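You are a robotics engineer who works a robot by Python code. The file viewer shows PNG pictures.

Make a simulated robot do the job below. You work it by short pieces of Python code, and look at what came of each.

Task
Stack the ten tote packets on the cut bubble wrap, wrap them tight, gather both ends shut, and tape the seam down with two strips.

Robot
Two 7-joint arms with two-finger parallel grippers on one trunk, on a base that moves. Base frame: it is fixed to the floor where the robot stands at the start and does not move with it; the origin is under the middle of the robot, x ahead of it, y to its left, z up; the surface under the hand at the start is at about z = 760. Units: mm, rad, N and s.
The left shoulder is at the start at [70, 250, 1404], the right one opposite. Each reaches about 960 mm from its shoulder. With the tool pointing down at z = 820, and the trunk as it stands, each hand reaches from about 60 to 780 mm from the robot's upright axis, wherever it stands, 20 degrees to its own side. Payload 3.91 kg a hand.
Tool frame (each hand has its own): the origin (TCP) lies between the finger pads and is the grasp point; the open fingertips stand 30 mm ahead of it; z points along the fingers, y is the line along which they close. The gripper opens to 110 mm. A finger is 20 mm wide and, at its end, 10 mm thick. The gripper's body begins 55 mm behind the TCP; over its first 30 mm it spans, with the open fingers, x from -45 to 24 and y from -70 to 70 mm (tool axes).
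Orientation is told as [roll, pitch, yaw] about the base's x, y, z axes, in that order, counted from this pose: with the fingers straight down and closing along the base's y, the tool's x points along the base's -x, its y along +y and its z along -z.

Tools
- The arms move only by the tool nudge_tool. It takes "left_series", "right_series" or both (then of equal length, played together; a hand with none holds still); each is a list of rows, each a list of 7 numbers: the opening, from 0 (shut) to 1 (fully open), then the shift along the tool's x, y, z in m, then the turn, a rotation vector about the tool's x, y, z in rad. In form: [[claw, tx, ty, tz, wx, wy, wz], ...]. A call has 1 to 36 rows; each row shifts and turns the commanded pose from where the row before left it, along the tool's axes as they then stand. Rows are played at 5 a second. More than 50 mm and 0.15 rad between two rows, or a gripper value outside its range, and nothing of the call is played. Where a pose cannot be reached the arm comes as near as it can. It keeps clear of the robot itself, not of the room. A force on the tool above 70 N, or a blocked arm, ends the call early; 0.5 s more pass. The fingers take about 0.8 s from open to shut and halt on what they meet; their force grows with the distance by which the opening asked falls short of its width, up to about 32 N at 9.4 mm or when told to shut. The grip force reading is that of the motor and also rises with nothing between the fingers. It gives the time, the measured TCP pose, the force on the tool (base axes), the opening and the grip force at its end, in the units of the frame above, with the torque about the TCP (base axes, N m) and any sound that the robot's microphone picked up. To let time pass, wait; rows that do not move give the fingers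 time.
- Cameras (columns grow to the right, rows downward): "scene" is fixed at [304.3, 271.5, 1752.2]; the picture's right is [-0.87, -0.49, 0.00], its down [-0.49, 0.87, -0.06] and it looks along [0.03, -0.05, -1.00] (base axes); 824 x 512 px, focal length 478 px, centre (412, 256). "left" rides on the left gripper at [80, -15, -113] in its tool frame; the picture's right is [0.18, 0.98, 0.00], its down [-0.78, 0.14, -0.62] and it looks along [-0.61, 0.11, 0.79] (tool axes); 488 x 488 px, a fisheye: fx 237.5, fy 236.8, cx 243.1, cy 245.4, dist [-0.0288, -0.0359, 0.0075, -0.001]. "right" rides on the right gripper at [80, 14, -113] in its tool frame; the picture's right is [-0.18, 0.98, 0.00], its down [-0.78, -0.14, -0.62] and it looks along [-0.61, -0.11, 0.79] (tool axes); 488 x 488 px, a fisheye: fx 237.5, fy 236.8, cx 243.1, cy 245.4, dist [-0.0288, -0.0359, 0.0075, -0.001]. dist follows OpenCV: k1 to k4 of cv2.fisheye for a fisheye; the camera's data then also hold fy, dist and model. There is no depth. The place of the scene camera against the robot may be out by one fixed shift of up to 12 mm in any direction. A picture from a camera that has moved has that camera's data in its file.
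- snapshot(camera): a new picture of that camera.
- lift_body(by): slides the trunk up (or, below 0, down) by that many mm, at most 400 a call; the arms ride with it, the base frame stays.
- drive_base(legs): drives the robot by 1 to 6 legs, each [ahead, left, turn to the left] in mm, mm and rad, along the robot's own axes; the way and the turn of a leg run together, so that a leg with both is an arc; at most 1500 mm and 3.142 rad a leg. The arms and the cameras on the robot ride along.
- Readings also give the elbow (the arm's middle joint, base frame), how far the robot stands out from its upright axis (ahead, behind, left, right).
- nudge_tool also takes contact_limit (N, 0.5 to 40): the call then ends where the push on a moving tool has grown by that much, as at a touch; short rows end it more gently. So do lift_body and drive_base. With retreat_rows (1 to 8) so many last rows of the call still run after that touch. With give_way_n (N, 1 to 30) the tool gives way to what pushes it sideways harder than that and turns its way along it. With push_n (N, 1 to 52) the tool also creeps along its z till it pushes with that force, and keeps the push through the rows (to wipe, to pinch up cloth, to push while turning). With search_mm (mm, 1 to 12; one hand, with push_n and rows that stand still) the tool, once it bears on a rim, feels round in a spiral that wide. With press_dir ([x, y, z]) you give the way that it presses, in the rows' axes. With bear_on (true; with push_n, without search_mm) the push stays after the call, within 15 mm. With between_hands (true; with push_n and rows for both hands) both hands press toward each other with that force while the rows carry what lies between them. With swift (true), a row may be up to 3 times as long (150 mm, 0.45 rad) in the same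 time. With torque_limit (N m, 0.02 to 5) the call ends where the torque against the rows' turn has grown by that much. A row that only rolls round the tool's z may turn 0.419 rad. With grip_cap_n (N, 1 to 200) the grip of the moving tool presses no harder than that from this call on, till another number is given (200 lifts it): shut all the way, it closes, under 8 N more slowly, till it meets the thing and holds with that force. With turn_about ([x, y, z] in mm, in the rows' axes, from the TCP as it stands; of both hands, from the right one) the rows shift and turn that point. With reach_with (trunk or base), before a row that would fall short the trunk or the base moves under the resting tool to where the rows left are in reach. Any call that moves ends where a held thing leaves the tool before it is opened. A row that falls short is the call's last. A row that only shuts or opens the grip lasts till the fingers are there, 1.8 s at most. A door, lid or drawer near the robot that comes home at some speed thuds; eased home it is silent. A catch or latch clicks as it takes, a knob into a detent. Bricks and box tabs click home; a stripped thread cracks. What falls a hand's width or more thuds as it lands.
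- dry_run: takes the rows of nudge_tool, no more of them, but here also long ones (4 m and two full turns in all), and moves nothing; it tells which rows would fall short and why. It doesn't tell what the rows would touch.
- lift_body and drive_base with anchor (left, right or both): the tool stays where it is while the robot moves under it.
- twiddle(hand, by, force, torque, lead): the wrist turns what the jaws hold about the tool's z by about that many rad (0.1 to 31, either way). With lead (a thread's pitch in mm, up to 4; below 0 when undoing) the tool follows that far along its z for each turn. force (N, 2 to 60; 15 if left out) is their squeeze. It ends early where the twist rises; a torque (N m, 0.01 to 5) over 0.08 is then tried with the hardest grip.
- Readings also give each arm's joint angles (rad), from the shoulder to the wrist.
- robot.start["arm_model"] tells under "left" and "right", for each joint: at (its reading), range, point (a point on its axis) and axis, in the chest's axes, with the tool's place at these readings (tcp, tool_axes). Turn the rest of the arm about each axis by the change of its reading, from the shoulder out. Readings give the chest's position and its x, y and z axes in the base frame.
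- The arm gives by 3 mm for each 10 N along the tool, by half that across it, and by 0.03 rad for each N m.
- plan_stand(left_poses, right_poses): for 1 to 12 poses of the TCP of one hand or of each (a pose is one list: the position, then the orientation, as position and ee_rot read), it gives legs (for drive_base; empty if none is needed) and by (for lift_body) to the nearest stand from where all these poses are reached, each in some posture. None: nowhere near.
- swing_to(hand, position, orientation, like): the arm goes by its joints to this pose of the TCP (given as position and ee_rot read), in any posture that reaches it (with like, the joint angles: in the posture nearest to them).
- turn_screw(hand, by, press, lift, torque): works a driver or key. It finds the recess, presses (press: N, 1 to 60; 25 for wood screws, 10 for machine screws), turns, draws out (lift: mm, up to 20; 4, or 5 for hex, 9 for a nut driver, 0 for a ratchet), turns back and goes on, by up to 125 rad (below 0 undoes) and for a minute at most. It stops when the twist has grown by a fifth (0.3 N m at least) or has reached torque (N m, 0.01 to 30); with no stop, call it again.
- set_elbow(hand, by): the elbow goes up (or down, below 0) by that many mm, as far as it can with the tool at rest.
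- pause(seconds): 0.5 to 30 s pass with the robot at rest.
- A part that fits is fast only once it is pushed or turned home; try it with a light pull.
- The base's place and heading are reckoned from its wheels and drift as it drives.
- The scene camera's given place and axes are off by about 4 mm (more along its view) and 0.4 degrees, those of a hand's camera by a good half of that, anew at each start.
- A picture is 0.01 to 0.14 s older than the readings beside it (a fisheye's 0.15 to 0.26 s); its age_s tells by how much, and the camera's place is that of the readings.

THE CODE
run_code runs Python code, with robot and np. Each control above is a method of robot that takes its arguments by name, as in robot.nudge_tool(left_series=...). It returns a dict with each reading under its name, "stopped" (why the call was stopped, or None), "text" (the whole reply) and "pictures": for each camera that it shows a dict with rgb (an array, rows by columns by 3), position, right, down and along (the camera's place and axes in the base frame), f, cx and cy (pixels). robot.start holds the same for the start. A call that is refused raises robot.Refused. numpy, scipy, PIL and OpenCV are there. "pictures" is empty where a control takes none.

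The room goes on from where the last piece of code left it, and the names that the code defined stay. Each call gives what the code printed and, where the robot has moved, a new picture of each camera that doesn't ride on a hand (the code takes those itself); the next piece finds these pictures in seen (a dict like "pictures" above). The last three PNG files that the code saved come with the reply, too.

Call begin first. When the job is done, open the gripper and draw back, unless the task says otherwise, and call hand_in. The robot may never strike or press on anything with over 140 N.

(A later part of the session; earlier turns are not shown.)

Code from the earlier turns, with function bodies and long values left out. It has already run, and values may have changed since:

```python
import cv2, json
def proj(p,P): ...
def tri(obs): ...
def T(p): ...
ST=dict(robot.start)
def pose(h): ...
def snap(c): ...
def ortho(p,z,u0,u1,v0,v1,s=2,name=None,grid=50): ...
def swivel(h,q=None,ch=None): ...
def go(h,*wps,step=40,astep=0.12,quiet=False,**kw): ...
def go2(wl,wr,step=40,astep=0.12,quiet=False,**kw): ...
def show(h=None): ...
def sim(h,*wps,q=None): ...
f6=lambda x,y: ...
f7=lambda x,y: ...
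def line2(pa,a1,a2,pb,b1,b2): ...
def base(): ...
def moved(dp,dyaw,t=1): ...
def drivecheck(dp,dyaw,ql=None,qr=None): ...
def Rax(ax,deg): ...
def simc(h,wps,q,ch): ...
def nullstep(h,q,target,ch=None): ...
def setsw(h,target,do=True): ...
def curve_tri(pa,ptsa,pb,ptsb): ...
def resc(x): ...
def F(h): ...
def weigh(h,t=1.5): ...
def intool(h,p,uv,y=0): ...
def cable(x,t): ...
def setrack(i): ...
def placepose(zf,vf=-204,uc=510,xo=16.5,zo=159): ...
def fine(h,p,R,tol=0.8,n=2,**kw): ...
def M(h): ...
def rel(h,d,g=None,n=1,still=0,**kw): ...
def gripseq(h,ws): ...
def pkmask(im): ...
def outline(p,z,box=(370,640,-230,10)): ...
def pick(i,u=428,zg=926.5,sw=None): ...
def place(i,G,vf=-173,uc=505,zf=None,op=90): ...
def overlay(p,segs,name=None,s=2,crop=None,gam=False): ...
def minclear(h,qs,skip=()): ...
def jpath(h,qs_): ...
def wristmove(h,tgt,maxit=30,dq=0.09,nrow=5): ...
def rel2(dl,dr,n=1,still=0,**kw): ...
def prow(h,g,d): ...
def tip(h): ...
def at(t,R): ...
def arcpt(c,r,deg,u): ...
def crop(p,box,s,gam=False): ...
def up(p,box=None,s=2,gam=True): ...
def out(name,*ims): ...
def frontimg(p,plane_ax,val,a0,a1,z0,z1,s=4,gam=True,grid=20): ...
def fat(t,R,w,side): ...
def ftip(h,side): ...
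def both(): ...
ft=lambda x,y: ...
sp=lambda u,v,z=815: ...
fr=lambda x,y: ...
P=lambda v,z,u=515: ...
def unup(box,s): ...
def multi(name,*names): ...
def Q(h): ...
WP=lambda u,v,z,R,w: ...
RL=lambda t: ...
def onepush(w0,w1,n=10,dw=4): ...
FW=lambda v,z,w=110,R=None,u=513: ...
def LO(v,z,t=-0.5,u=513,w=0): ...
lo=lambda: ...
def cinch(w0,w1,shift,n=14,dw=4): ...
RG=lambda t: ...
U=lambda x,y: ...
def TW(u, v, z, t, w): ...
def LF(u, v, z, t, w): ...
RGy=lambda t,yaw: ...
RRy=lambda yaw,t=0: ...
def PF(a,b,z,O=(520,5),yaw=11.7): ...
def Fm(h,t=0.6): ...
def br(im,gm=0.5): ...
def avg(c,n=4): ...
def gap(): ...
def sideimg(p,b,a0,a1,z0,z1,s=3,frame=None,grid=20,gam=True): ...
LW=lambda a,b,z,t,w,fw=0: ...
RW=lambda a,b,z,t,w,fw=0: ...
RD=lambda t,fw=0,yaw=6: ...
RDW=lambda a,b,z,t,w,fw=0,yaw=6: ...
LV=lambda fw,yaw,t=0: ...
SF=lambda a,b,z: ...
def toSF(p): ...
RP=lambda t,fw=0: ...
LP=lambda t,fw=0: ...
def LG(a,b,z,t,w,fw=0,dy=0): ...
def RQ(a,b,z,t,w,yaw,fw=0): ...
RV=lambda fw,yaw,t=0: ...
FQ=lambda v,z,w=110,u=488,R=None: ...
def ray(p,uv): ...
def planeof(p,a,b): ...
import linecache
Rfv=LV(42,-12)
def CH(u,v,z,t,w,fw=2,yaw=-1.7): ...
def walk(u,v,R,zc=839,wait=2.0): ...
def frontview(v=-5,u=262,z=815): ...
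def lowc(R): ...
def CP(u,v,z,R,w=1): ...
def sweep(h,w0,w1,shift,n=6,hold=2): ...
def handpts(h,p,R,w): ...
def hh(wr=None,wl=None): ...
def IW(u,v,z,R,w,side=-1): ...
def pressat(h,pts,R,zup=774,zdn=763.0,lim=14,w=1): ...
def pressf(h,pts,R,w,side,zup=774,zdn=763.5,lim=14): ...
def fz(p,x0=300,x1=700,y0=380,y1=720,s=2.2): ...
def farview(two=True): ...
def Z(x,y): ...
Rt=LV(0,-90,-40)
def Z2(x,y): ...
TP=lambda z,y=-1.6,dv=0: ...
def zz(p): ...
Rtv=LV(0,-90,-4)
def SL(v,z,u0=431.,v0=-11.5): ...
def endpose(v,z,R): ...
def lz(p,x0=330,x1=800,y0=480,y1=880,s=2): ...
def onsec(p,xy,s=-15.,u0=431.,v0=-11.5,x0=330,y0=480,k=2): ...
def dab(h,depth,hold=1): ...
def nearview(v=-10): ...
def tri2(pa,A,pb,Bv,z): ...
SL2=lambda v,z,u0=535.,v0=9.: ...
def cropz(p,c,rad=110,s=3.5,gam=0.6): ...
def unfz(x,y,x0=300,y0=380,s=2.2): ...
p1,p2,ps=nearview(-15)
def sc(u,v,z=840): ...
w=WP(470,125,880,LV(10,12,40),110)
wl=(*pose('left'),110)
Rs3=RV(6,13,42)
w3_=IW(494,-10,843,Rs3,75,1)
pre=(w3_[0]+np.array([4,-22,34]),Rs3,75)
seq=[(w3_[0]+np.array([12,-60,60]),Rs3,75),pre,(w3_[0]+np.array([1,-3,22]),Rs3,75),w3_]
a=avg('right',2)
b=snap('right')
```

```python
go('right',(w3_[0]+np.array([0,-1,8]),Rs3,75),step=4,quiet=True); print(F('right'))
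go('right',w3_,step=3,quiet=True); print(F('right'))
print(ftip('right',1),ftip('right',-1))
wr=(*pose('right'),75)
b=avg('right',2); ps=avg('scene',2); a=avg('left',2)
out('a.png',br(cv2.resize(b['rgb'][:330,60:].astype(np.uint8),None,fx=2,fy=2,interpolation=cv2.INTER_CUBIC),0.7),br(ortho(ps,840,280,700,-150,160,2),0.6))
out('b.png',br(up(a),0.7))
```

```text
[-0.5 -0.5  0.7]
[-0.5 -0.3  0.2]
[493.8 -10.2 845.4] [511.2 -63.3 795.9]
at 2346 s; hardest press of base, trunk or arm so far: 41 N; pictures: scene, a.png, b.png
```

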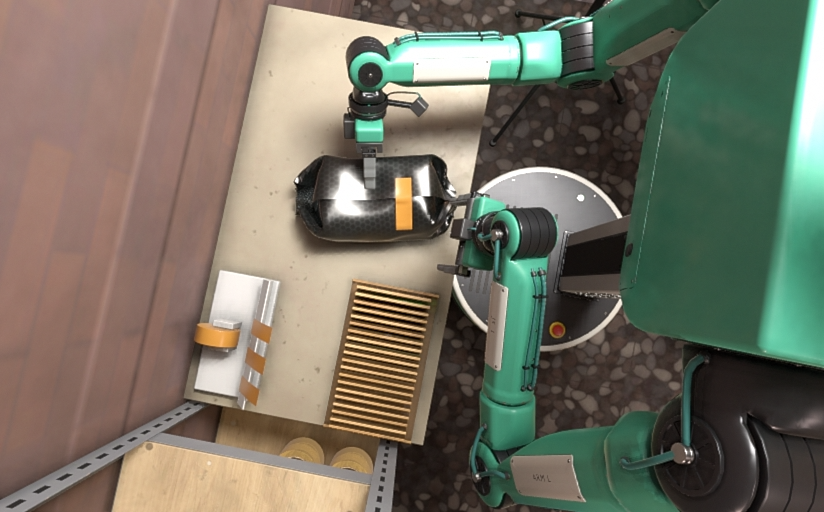

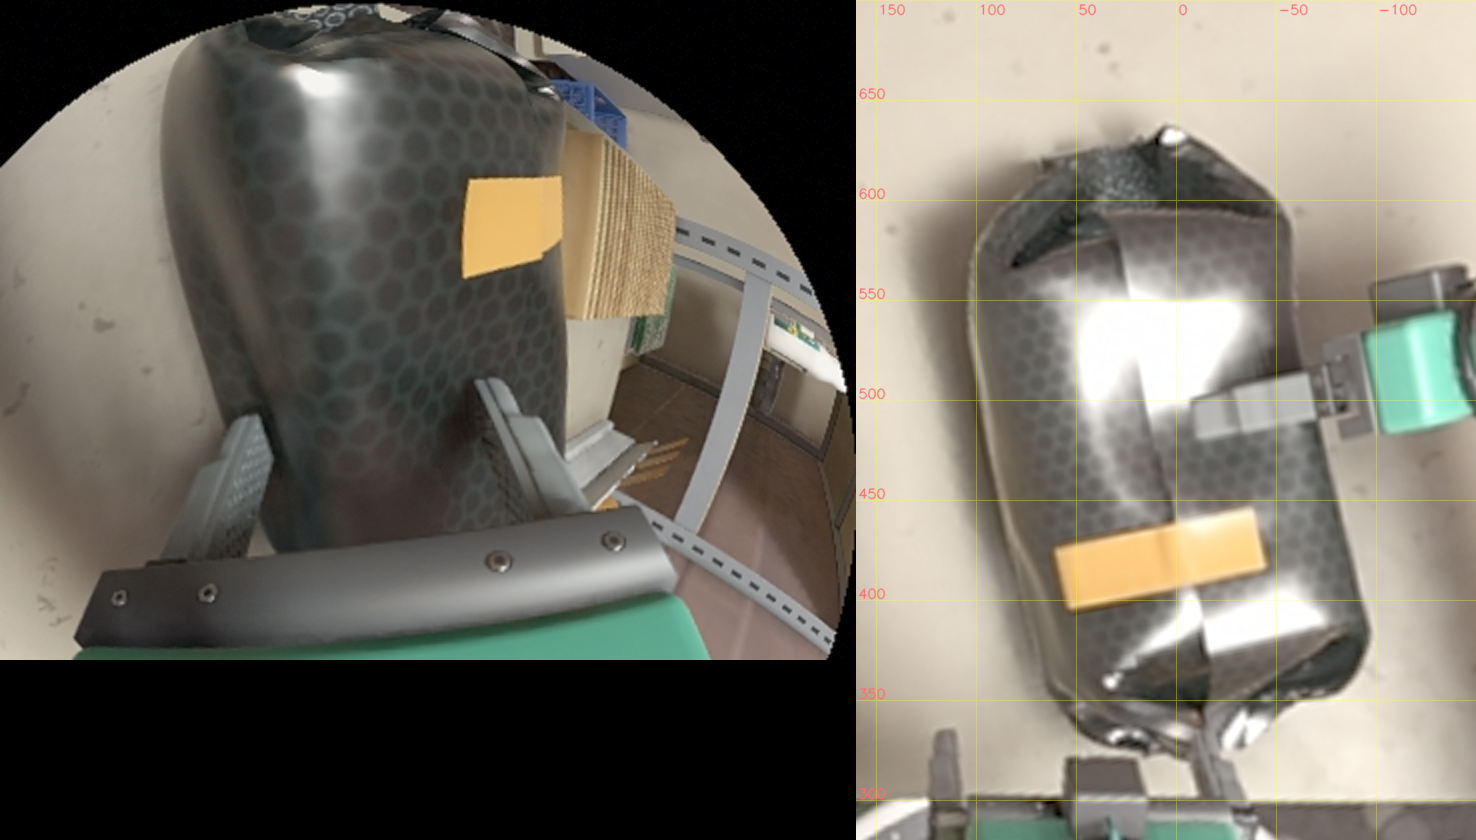

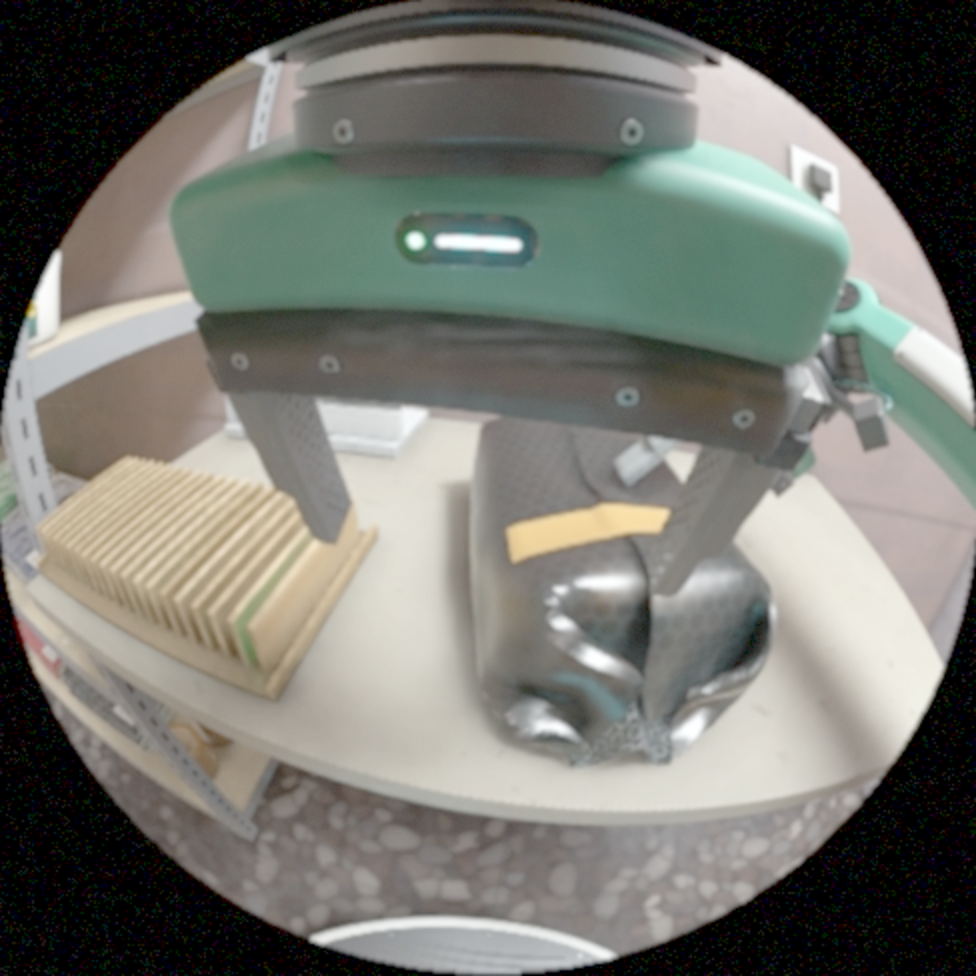

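```python
rel('right',(0,0,-2.5),n=2,still=2); print(ftip('right',1),F('right')); wr=(*pose('right'),75)
keys=sorted([k for k in linecache.cache if k.startswith('code')],key=lambda k:int(k[4:]))
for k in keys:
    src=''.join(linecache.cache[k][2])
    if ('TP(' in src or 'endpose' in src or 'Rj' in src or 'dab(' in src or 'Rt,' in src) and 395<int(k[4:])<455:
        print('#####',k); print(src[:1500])
```

```text
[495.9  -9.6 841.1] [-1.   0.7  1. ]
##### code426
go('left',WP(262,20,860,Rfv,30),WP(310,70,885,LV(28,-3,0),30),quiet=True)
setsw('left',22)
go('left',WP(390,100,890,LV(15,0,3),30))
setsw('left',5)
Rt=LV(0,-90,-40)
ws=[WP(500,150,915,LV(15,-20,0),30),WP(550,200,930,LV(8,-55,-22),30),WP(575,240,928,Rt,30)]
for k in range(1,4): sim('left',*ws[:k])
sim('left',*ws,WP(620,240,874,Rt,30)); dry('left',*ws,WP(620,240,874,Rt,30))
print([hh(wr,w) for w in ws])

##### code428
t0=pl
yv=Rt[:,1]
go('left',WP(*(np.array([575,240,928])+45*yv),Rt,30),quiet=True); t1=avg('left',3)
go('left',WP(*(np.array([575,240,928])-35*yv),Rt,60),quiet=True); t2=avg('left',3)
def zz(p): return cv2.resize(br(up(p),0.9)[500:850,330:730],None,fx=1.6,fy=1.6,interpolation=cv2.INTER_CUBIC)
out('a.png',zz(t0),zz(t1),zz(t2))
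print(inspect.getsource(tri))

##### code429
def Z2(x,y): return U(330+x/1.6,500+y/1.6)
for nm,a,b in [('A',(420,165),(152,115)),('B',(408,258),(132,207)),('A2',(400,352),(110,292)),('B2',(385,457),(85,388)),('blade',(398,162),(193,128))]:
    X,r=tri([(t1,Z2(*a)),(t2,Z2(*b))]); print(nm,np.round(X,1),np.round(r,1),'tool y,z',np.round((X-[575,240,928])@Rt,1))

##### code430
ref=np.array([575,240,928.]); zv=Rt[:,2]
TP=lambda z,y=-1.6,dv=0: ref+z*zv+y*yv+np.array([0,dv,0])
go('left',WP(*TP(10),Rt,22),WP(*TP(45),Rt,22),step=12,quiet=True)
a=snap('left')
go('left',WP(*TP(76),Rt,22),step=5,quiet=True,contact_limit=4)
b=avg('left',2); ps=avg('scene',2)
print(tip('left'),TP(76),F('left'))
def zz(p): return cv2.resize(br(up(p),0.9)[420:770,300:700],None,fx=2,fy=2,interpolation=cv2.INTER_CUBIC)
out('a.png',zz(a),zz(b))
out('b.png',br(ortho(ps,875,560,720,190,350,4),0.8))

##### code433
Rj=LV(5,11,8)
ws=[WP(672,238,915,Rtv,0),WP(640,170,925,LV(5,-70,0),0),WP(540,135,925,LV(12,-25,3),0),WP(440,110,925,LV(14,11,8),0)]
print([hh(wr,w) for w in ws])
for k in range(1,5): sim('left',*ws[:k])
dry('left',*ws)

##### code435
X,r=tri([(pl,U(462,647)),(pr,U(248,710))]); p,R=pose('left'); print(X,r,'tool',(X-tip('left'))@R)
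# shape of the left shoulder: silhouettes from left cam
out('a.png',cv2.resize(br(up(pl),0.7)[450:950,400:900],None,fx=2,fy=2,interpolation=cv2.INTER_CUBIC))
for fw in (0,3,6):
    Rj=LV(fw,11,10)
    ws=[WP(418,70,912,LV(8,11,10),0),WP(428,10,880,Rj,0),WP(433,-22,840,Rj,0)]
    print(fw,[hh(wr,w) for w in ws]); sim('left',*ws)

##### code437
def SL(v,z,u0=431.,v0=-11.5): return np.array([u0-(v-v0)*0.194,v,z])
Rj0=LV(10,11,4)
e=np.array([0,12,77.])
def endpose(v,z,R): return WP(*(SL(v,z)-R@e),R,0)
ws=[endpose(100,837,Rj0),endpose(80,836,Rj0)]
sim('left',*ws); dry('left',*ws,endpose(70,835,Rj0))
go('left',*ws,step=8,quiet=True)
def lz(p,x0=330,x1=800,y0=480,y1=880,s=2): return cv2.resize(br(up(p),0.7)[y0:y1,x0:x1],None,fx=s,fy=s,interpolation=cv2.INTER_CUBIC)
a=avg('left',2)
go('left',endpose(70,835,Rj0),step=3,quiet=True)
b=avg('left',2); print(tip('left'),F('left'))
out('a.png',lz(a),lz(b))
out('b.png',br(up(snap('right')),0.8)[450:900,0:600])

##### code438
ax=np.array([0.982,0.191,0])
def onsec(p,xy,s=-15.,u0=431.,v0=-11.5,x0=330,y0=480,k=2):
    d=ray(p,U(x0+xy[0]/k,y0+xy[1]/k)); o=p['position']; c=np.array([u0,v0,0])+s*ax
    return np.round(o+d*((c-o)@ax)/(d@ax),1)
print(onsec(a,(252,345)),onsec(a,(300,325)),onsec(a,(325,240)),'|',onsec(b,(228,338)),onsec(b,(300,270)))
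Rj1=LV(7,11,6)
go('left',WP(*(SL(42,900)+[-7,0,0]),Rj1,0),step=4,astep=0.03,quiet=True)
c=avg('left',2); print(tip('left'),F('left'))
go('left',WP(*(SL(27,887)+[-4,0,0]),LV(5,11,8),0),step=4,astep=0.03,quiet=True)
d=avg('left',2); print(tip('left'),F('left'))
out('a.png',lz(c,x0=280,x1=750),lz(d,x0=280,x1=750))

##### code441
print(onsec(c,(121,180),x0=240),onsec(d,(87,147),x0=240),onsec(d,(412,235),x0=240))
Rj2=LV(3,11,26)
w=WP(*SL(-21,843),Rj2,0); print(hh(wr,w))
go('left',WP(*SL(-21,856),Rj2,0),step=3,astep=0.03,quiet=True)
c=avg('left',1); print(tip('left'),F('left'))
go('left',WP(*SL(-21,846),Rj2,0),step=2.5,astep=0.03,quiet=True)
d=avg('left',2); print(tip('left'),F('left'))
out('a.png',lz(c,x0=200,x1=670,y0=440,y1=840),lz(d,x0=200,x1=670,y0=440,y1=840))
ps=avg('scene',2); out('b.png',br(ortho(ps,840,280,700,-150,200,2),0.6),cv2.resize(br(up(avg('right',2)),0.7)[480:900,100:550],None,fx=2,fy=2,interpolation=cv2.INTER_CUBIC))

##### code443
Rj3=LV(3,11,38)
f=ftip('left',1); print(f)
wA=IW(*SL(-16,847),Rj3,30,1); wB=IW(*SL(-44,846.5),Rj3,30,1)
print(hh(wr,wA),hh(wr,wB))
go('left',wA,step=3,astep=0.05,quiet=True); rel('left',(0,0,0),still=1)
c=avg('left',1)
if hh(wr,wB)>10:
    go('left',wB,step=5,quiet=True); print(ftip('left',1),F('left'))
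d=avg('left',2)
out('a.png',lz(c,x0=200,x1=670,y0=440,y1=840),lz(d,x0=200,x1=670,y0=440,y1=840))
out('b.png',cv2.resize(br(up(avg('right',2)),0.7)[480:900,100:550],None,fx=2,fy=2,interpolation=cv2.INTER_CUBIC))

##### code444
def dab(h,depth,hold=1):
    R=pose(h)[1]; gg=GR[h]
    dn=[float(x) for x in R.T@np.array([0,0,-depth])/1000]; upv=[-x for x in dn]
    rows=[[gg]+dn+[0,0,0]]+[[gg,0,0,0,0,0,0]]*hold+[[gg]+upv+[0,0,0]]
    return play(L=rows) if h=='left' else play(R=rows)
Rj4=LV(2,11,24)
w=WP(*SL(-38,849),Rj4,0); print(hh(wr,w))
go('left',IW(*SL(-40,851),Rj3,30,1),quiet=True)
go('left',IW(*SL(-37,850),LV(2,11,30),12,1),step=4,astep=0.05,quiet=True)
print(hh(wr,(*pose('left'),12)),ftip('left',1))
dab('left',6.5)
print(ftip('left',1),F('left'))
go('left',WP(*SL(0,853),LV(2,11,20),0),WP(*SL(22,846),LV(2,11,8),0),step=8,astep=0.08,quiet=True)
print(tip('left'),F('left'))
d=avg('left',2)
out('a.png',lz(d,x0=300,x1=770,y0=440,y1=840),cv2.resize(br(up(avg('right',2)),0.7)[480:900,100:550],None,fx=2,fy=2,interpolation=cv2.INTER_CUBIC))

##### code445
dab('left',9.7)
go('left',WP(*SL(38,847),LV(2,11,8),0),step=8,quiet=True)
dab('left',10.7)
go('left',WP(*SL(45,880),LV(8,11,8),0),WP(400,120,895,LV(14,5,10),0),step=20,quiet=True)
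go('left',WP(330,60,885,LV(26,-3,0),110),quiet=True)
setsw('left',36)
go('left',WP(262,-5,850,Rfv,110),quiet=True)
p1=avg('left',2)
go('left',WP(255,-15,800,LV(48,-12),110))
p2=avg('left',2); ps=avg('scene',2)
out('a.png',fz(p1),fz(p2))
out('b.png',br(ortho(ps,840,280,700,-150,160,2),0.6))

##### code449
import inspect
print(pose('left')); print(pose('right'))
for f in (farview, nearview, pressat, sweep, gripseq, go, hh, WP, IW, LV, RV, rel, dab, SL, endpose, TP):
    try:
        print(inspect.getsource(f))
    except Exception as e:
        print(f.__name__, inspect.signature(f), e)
at 2347 s; hardest press of base, trunk or arm so far: 41 N; pictures: scene
```

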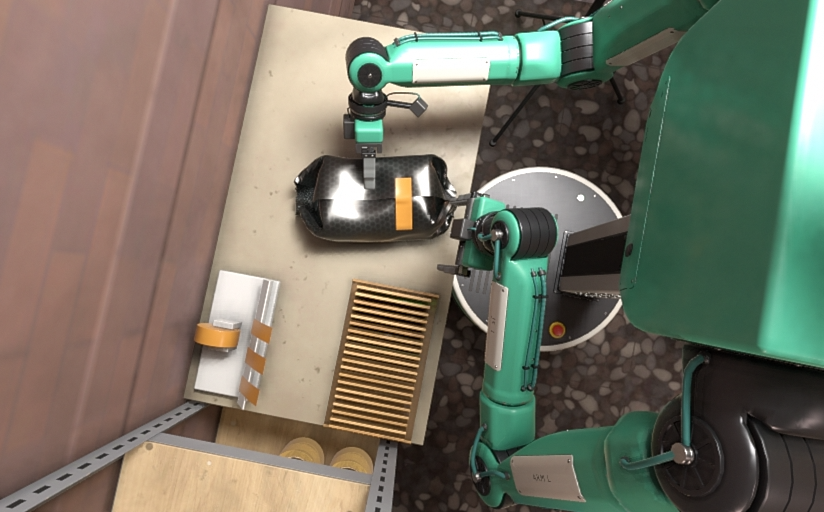

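```python
rel('right',(0,0,1.6),n=1,still=4); print(ftip('right',1),F('right')); wr=(*pose('right'),75)
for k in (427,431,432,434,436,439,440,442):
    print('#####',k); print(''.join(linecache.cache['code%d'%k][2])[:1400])
```

```text
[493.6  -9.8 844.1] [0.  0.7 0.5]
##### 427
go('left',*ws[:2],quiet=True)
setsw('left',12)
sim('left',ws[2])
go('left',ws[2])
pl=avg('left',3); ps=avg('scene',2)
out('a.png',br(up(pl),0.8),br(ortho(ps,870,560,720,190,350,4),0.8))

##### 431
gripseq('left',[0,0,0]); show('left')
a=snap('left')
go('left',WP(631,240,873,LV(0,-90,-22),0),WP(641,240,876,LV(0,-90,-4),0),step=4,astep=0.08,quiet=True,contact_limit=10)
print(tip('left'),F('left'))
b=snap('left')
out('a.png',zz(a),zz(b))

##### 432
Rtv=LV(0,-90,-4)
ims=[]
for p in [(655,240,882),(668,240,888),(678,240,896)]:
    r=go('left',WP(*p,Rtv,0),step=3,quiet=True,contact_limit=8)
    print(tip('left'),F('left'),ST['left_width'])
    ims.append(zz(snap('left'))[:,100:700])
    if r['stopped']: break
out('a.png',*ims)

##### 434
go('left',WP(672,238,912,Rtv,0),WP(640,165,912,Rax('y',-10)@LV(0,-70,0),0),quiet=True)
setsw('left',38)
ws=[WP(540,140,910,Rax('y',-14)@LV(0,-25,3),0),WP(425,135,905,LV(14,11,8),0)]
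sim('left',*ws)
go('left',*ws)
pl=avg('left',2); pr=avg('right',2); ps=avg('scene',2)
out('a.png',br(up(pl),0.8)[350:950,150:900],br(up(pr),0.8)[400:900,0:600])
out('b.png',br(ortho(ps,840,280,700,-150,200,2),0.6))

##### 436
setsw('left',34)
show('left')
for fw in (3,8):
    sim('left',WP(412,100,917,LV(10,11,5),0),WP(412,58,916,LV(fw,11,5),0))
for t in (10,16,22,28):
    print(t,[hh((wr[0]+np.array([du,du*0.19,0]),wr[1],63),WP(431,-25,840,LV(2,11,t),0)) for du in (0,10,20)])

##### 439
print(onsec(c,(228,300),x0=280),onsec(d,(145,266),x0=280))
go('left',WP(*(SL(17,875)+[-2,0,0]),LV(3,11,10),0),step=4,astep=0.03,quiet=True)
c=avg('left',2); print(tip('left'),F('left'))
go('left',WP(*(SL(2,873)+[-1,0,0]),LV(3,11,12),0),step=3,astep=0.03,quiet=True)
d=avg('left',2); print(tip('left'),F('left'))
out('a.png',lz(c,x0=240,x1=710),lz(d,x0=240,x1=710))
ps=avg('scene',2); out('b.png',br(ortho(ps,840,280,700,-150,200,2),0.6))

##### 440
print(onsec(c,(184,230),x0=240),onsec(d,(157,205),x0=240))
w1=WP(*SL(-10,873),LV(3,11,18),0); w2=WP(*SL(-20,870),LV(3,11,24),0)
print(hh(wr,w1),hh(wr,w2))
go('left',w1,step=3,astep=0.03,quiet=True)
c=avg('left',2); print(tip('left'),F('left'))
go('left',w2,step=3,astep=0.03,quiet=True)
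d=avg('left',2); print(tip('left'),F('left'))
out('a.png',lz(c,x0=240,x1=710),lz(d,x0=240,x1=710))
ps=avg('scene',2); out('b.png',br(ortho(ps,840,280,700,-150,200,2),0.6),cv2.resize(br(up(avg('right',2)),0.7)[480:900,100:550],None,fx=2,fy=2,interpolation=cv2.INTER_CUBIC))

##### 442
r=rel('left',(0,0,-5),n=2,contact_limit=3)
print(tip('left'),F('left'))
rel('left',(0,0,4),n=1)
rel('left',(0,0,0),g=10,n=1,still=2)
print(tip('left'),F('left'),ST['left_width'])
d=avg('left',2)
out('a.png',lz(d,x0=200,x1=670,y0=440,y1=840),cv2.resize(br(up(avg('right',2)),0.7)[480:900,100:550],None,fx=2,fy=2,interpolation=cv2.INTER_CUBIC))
at 2348 s; hardest press of base, trunk or arm so far: 41 N; pictures: scene
```

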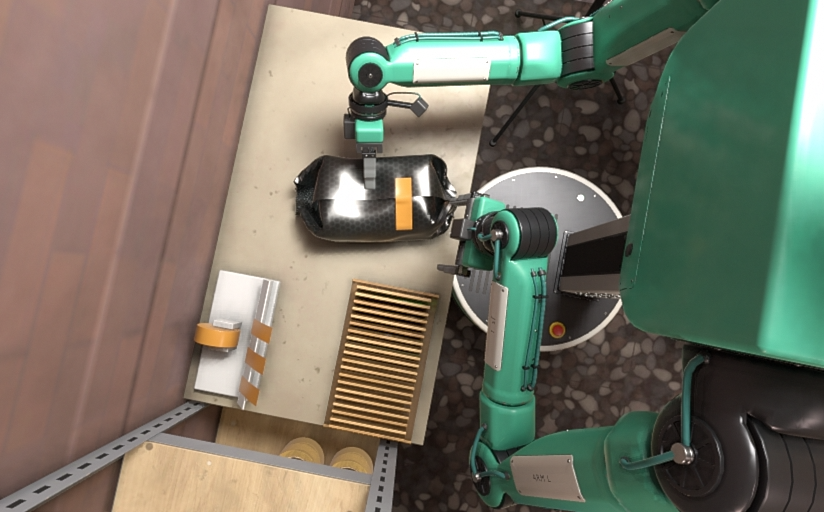

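```python
setsw('left',22)
go('left',WP(390,100,890,LV(15,0,3),30))
setsw('left',5)
ws=[WP(500,150,915,LV(15,-20,0),30),WP(550,200,930,LV(8,-55,-22),30),WP(575,240,928,Rt,30),WP(575,297,928,Rt,30)]
print([hh(wr,w) for w in ws])
sim('left',*ws[:2])
go('left',*ws[:2])
setsw('left',12)
sim('left',ws[2]); sim('left',*ws[2:]); sim('left',*ws[2:],WP(*TP(76,dv=57),Rt,22),WP(631,297,873,LV(0,-90,-22),0),WP(641,297,876,Rtv,0),WP(678,297,896,Rtv,0))
```

```text
left swivel 24.0 dz -20.4
left p [384.8 102.3 916.7] z [0.26, -0.05, -0.96] y [0.01, 1.0, -0.05] F [0.3 0.1 1. ] w 29.6 gf 0.0 elb [158.1 419.5 989.1] sw 34.9 q [0.21, 0.48, -0.89, 2.21, 0.28, -1.75, 1.02] {}
left swivel 13.3 dz -45.9
[135, 179, 231, 280]
left {'post1': 58, 'board': 76} lim [1.13, 0.64, 1.85, 0.3, 2.48, 0.2, 2.34] q [0.42, 0.53, -0.71, 1.98, 0.33, -1.71, -0.15] elb [ 226.5  438.3 1026.6] 43.9
left p [537.9 197.8 957.9] z [0.38, 0.11, -0.92] y [0.73, 0.57, 0.38] F [-0.1  0.3 -0.2] w 29.6 gf 0.0 elb [ 228.   441.3 1030.7] sw 44.1 q [0.42, 0.53, -0.72, 2.0, 0.33, -1.73, -0.15] {'post1': 57, 'board': 75}
left swivel 14.1 dz -71.8
left {'post1': 109} lim [1.27, 0.57, 2.17, 0.47, 2.71, 0.21, 1.99] q [0.12, 0.47, -0.4, 2.04, 0.15, -1.32, -1.01] elb [132.1 424.9 986.1] 34.1
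left {'post1': 72, 'board': 103} lim [1.23, 0.57, 2.17, 0.47, 2.6, 0.21, 1.95] q [0.08, 0.58, -0.31, 2.03, 0.27, -1.25, -1.05] elb [ 115.1  462.9 1004.9] 40.8
left {'post1': 28, 'post2': 120, 'board': 62, 'wall': 66, 'bottle': 114, 'tape': 48} lim [1.23, 0.57, 2.12, 0.47, 2.3, 0.21, 1.73] q [0.65, 0.39, -0.45, 1.31, 0.56, -1.71, -1.28] elb [ 310.3  394.1 1054.8] 35.1
at 2357 s; hardest press of base, trunk or arm so far: 41 N; pictures: scene
```

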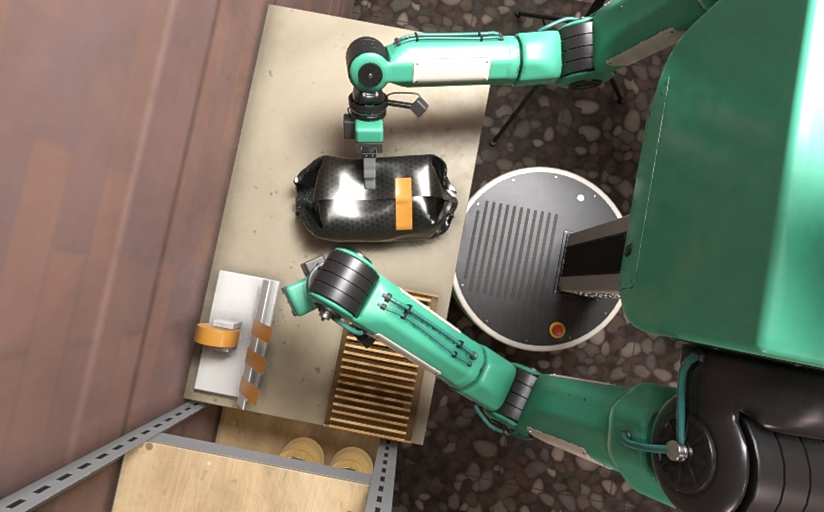

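```python
go('left',ws[2]); 
setsw('left',22)
go('left',ws[3])
setsw('left',22)
sim('left',WP(*TP(76,dv=57),Rt,22),WP(631,297,873,LV(0,-90,-22),0),WP(641,297,876,Rtv,0),WP(678,297,896,Rtv,0))
pl=avg('left',3); ps=avg('scene',2)
out('a.png',br(up(pl),0.8),br(ortho(ps,870,560,780,220,400,4),0.8))
```

```text
left p [554.8 239.1 951.3] z [0.64, 0.0, -0.77] y [0.77, 0.0, 0.64] F [ 0.1 -0.1  0.7] w 29.6 gf 0.0 elb [129.5 426.5 986. ] sw 34.3 q [0.12, 0.48, -0.41, 2.05, 0.14, -1.33, -1.0] {}
left swivel 23.4 dz -26.2
left p [558.  297.8 952.3] z [0.64, -0.01, -0.77] y [0.77, -0.0, 0.64] F [-0.6  0.8  0.4] w 29.6 gf 0.0 elb [102.9 409.3 976.8] sw 29.6 q [0.04, 0.42, -0.18, 2.04, 0.23, -1.3, -1.23] {}
left swivel 22.6 dz -14.9
left {'post1': 80, 'post2': 120, 'board': 78, 'wall': 66, 'rack': 119, 'divid': 119, 'tape': 48} lim [1.17, 0.65, 2.35, 0.47, 2.53, 0.22, 1.57] q [0.6, 0.24, -0.21, 1.3, 0.33, -1.78, -1.43] elb [ 304.4  340.7 1031.4] 19.8
at 2360 s; hardest press of base, trunk or arm so far: 41 N; pictures: scene, a.png
```

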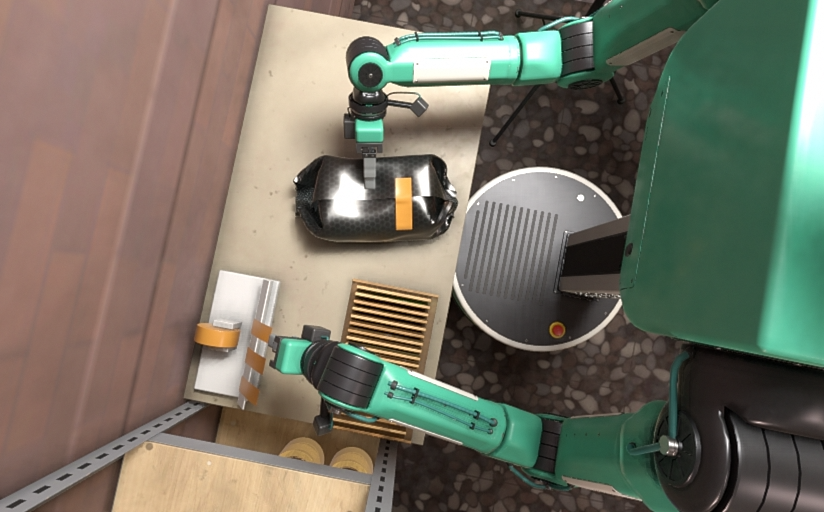

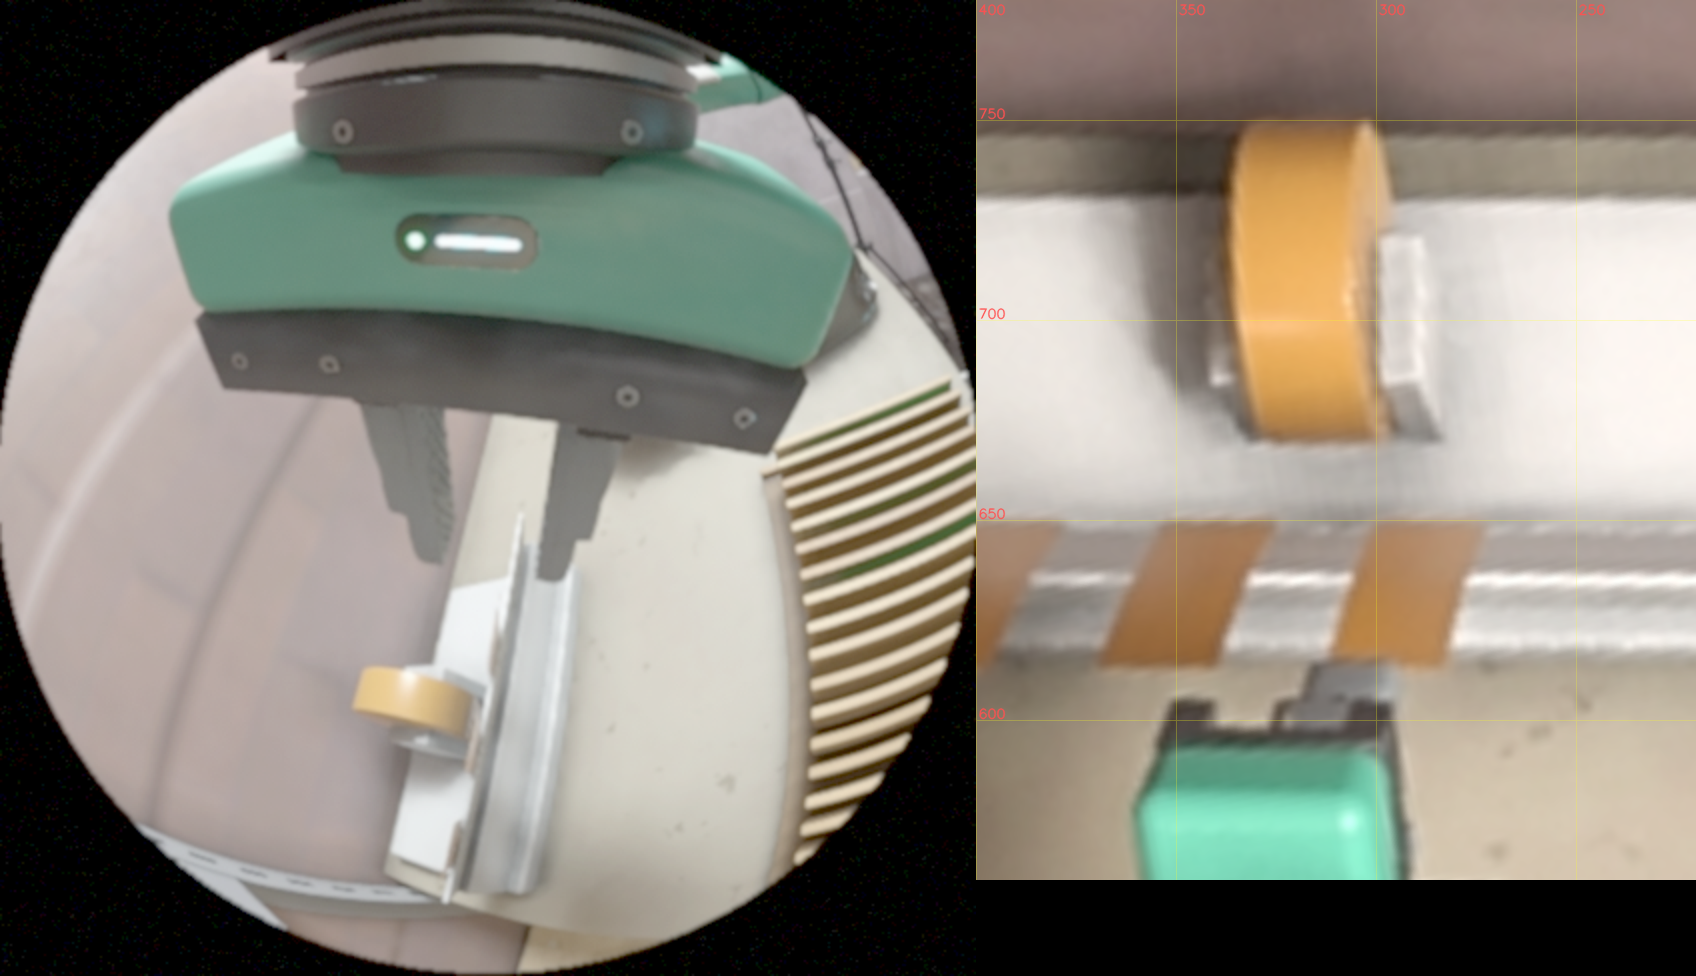

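```python
go('left',WP(*TP(10,dv=57),Rt,22),WP(*TP(45,dv=57),Rt,22),step=12,quiet=True)
a=snap('left')
go('left',WP(*TP(76,dv=57),Rt,22),step=5,quiet=True,contact_limit=4)
b=avg('left',2); ps=avg('scene',2)
print(tip('left'),TP(76,dv=57),F('left')); show('left')
out('a.png',zz(a),zz(b))
out('b.png',br(ortho(ps,875,560,720,220,380,4),0.8))
```

```text
[623.4 298.4 869. ] [622.6 297.  868.8] [-0.7  0.3 -0.6]
left p [604.2 298.2 892. ] z [0.64, 0.01, -0.77] y [0.77, 0.0, 0.64] F [-0.7  0.3 -0.6] w 21.7 gf 0.1 elb [123.4 360.6 957.5] sw 21.2 q [0.09, 0.29, -0.13, 1.8, 0.16, -1.15, -1.36] {'tape': 54}
at 2364 s; hardest press of base, trunk or arm so far: 41 N; pictures: scene, a.png, b.png
```

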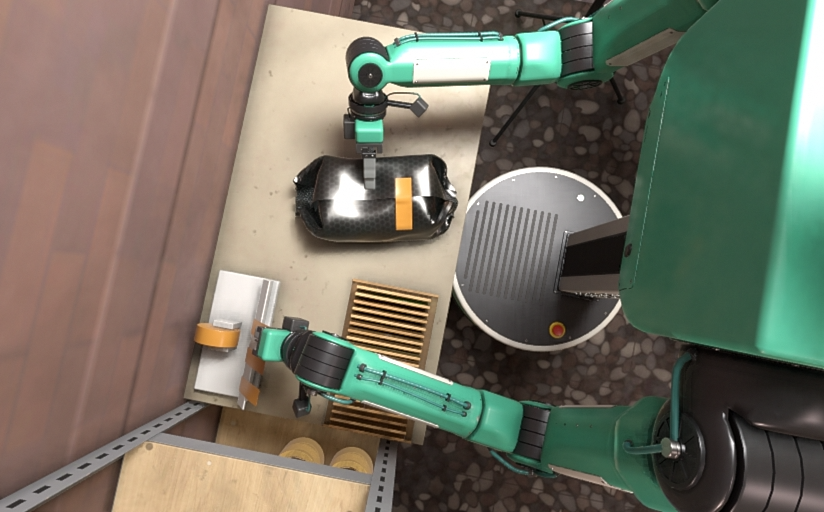

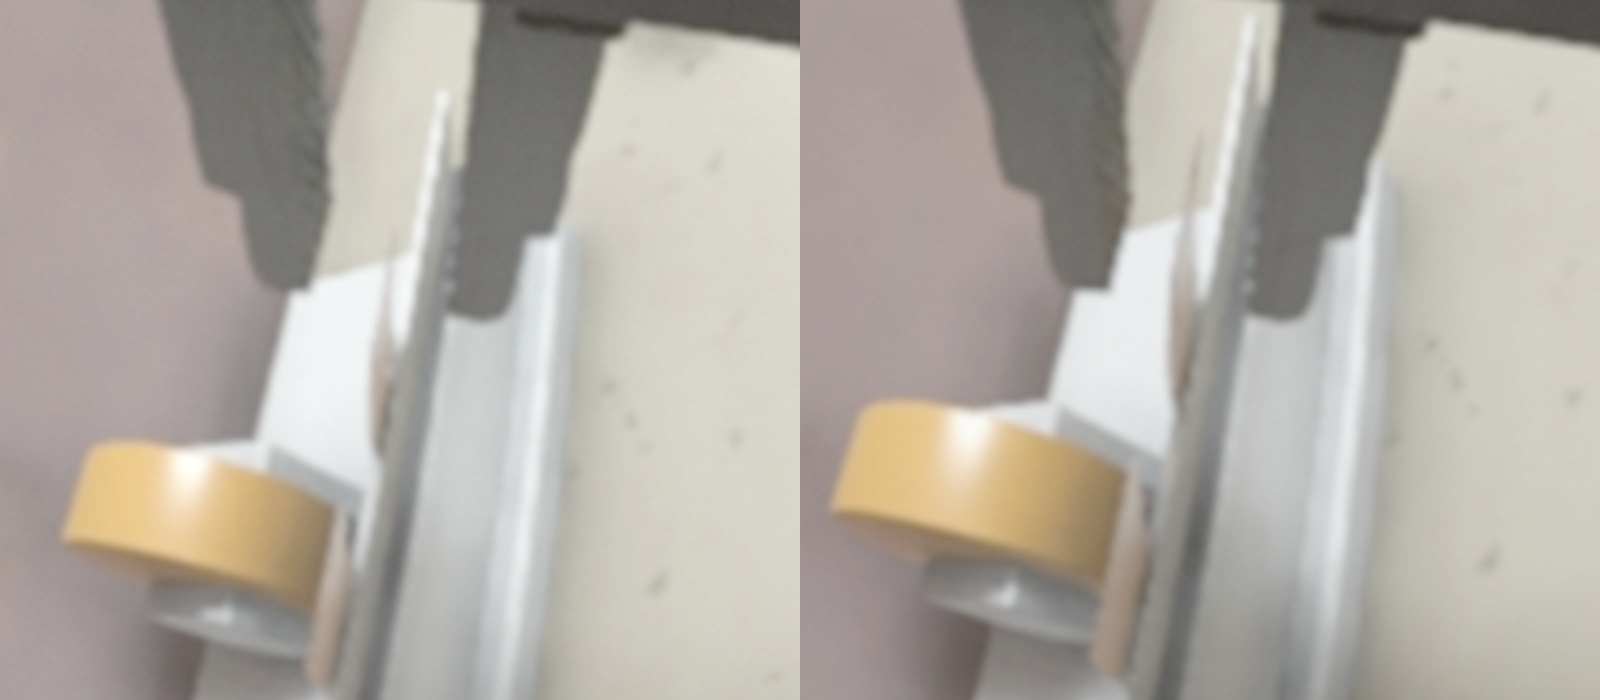

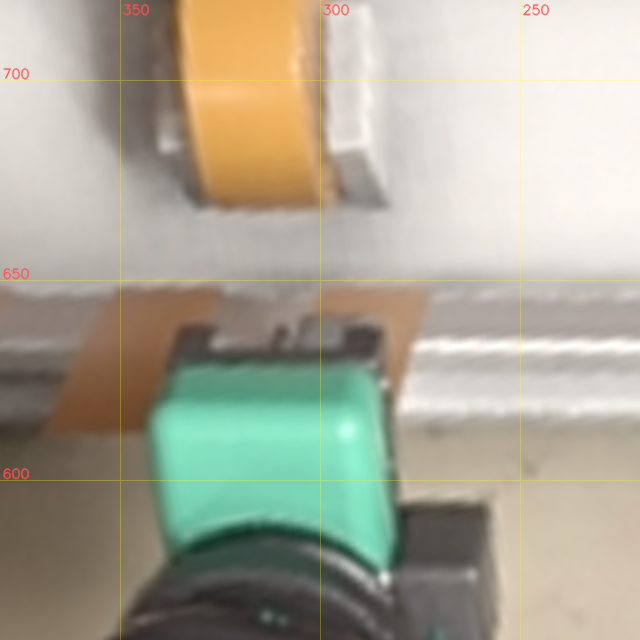

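```python
gripseq('left',[0,0,0]); show('left')
a=snap('left')
go('left',WP(631,297,873,LV(0,-90,-22),0),WP(641,297,876,LV(0,-90,-4),0),step=4,astep=0.08,quiet=True,contact_limit=10)
print(tip('left'),F('left')); show('left')
b=snap('left')
out('a.png',zz(a),zz(b))
```

```text
left p [604.1 298.3 892.2] z [0.64, 0.01, -0.77] y [0.77, -0.0, 0.64] F [ 0.3 -0.3 -0.1] w 1.3 gf 31.8 elb [123.4 360.6 957.5] sw 21.1 q [0.09, 0.29, -0.13, 1.8, 0.16, -1.15, -1.36] {'tape': 54}
[641.5 296.4 876.8] [-0.9  0.7 -0.9]
left p [639.4 296.4 906.7] z [0.07, -0.0, -1.0] y [1.0, 0.0, 0.07] F [-0.9  0.7 -0.9] w 1.3 gf 32.3 elb [ 267.4  347.1 1005.5] sw 20.1 q [0.48, 0.26, -0.2, 1.44, 0.32, -1.8, -1.41] {'tape': 57}
at 2368 s; hardest press of base, trunk or arm so far: 41 N; pictures: scene, a.png
```

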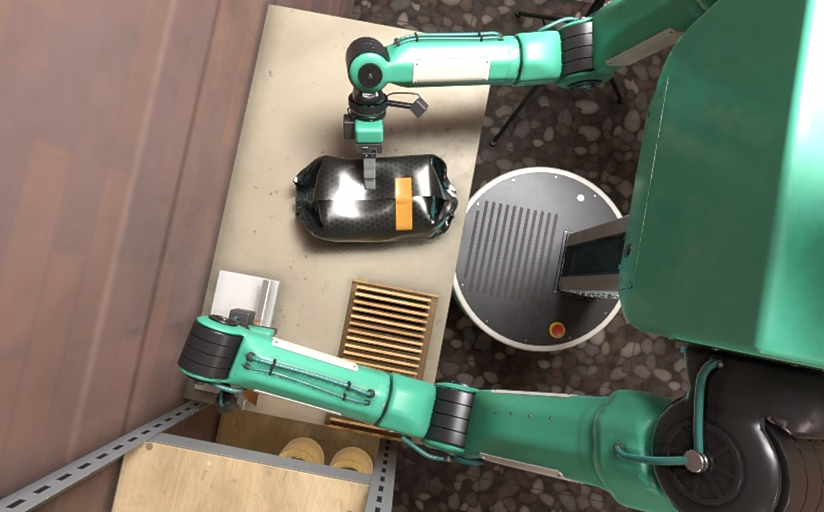

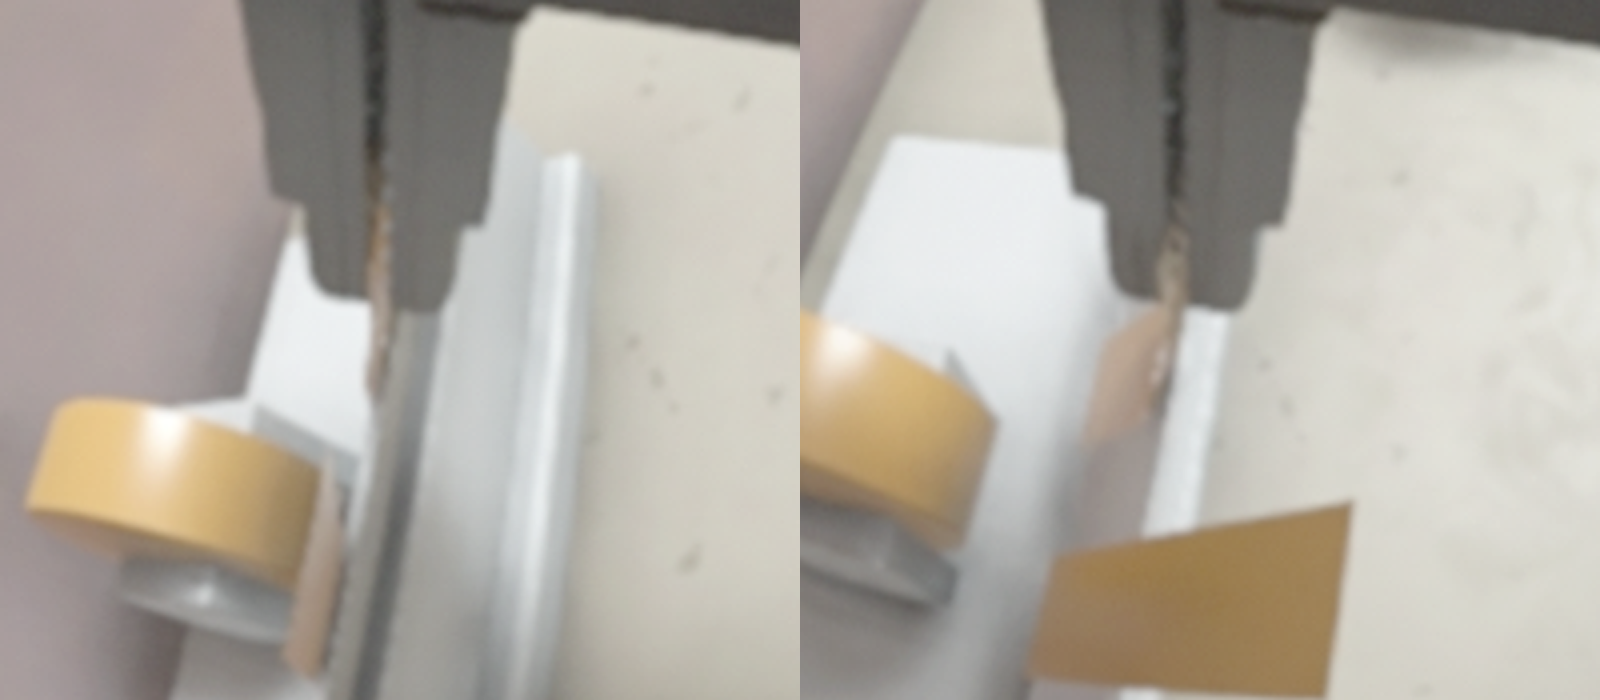

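```python
ims=[]
for p_ in [(655,297,882),(666,296,889),(674,295,899)]:
    r=go('left',WP(*p_,Rtv,0),step=3,quiet=True,contact_limit=8)
    print(tip('left'),F('left'),ST['left_width'])
    ims.append(zz(snap('left'))[:,0:600])
    if r['stopped']: break
out('a.png',*ims)
```

```text
[654.6 297.4 880.6] [-0.2  1.3 -0.2] 1.3
[666.1 296.4 888.5] [-0.   0.5 -3.9] 1.3
[674.3 294.4 900.1] [-0.9  0.2 -1.5] 1.3
at 2372 s; hardest press of base, trunk or arm so far: 41 N; pictures: scene, a.png
```

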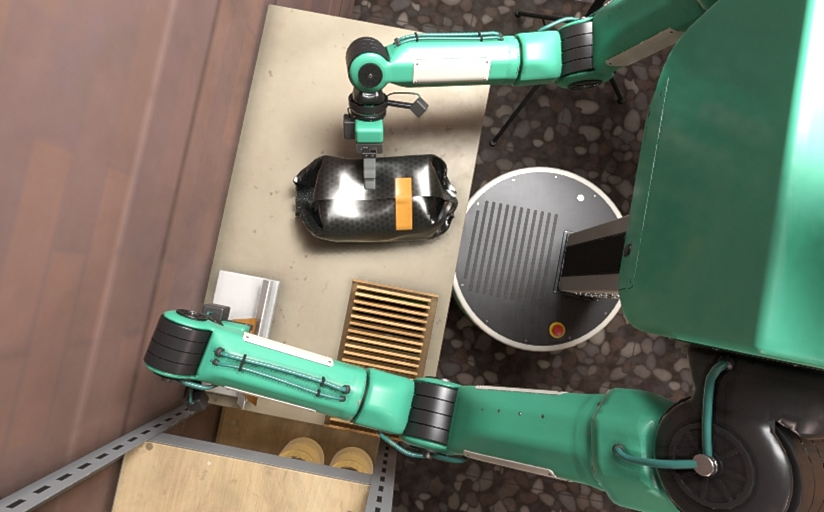

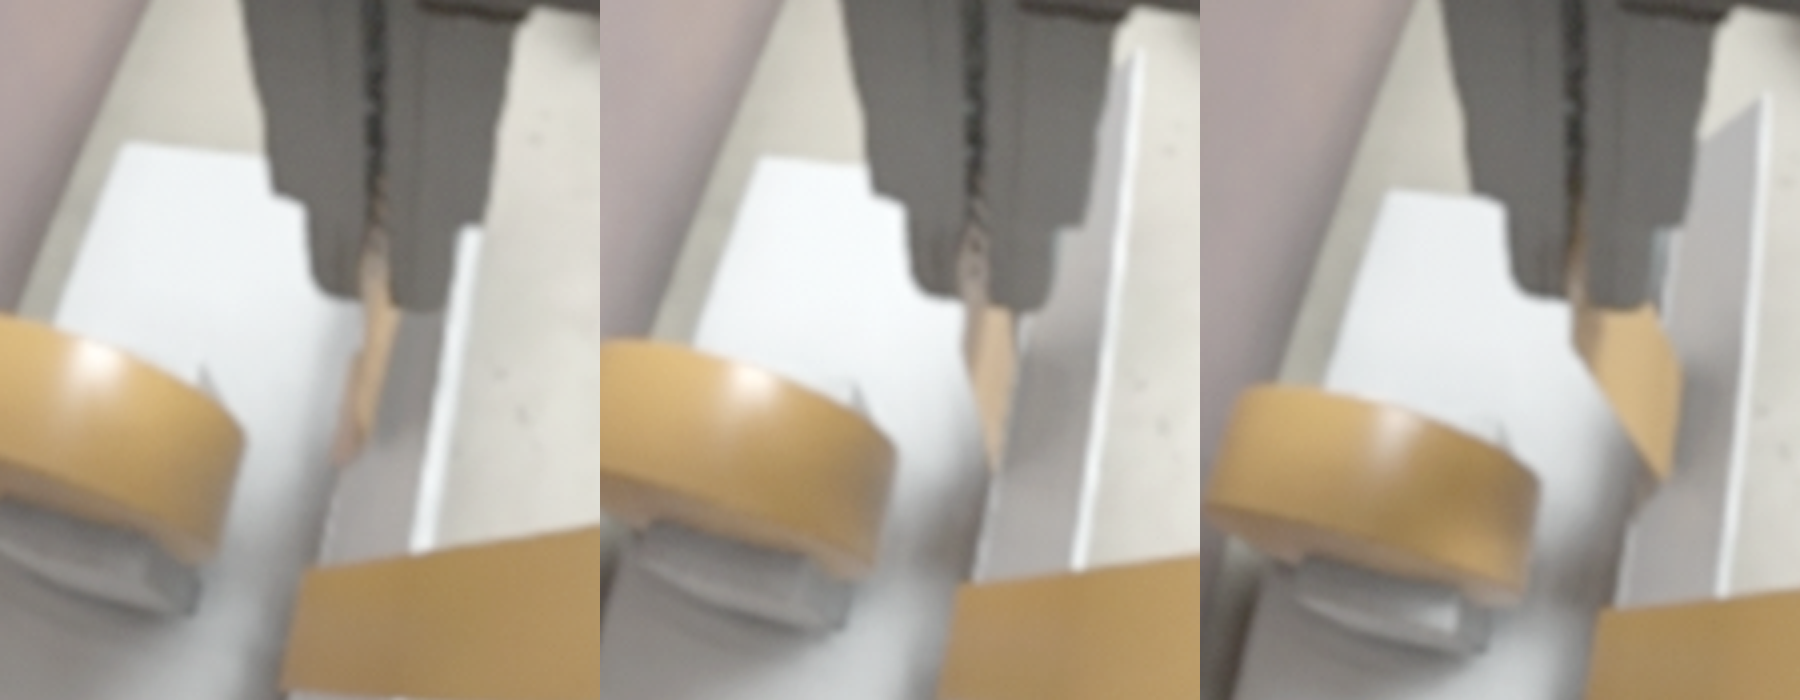

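```python
ims=[]
for p_ in [(679,294,907),(680,293,917)]:
    r=go('left',WP(*p_,Rtv,0),step=3,quiet=True,contact_limit=8)
    print(tip('left'),F('left'),ST['left_width'])
    ims.append(zz(snap('left'))[:,0:700])
    if r['stopped']: break
out('a.png',*ims); show('left')
```

```text
[678.8 294.6 907.3] [-0.1  0.3 -1.3] 1.3
[679.1 291.2 918. ] [0.7 0.2 0.3] 1.3
left p [676.8 291.2 947.9] z [0.07, 0.0, -1.0] y [1.0, 0.0, 0.07] F [0.7 0.2 0.3] w 1.3 gf 31.8 elb [ 306.4  346.5 1031.4] sw 19.6 q [0.61, 0.24, -0.22, 1.36, 0.33, -1.83, -1.41] {'post1': 79, 'wall': 68}
at 2375 s; hardest press of base, trunk or arm so far: 41 N; pictures: scene, a.png
```

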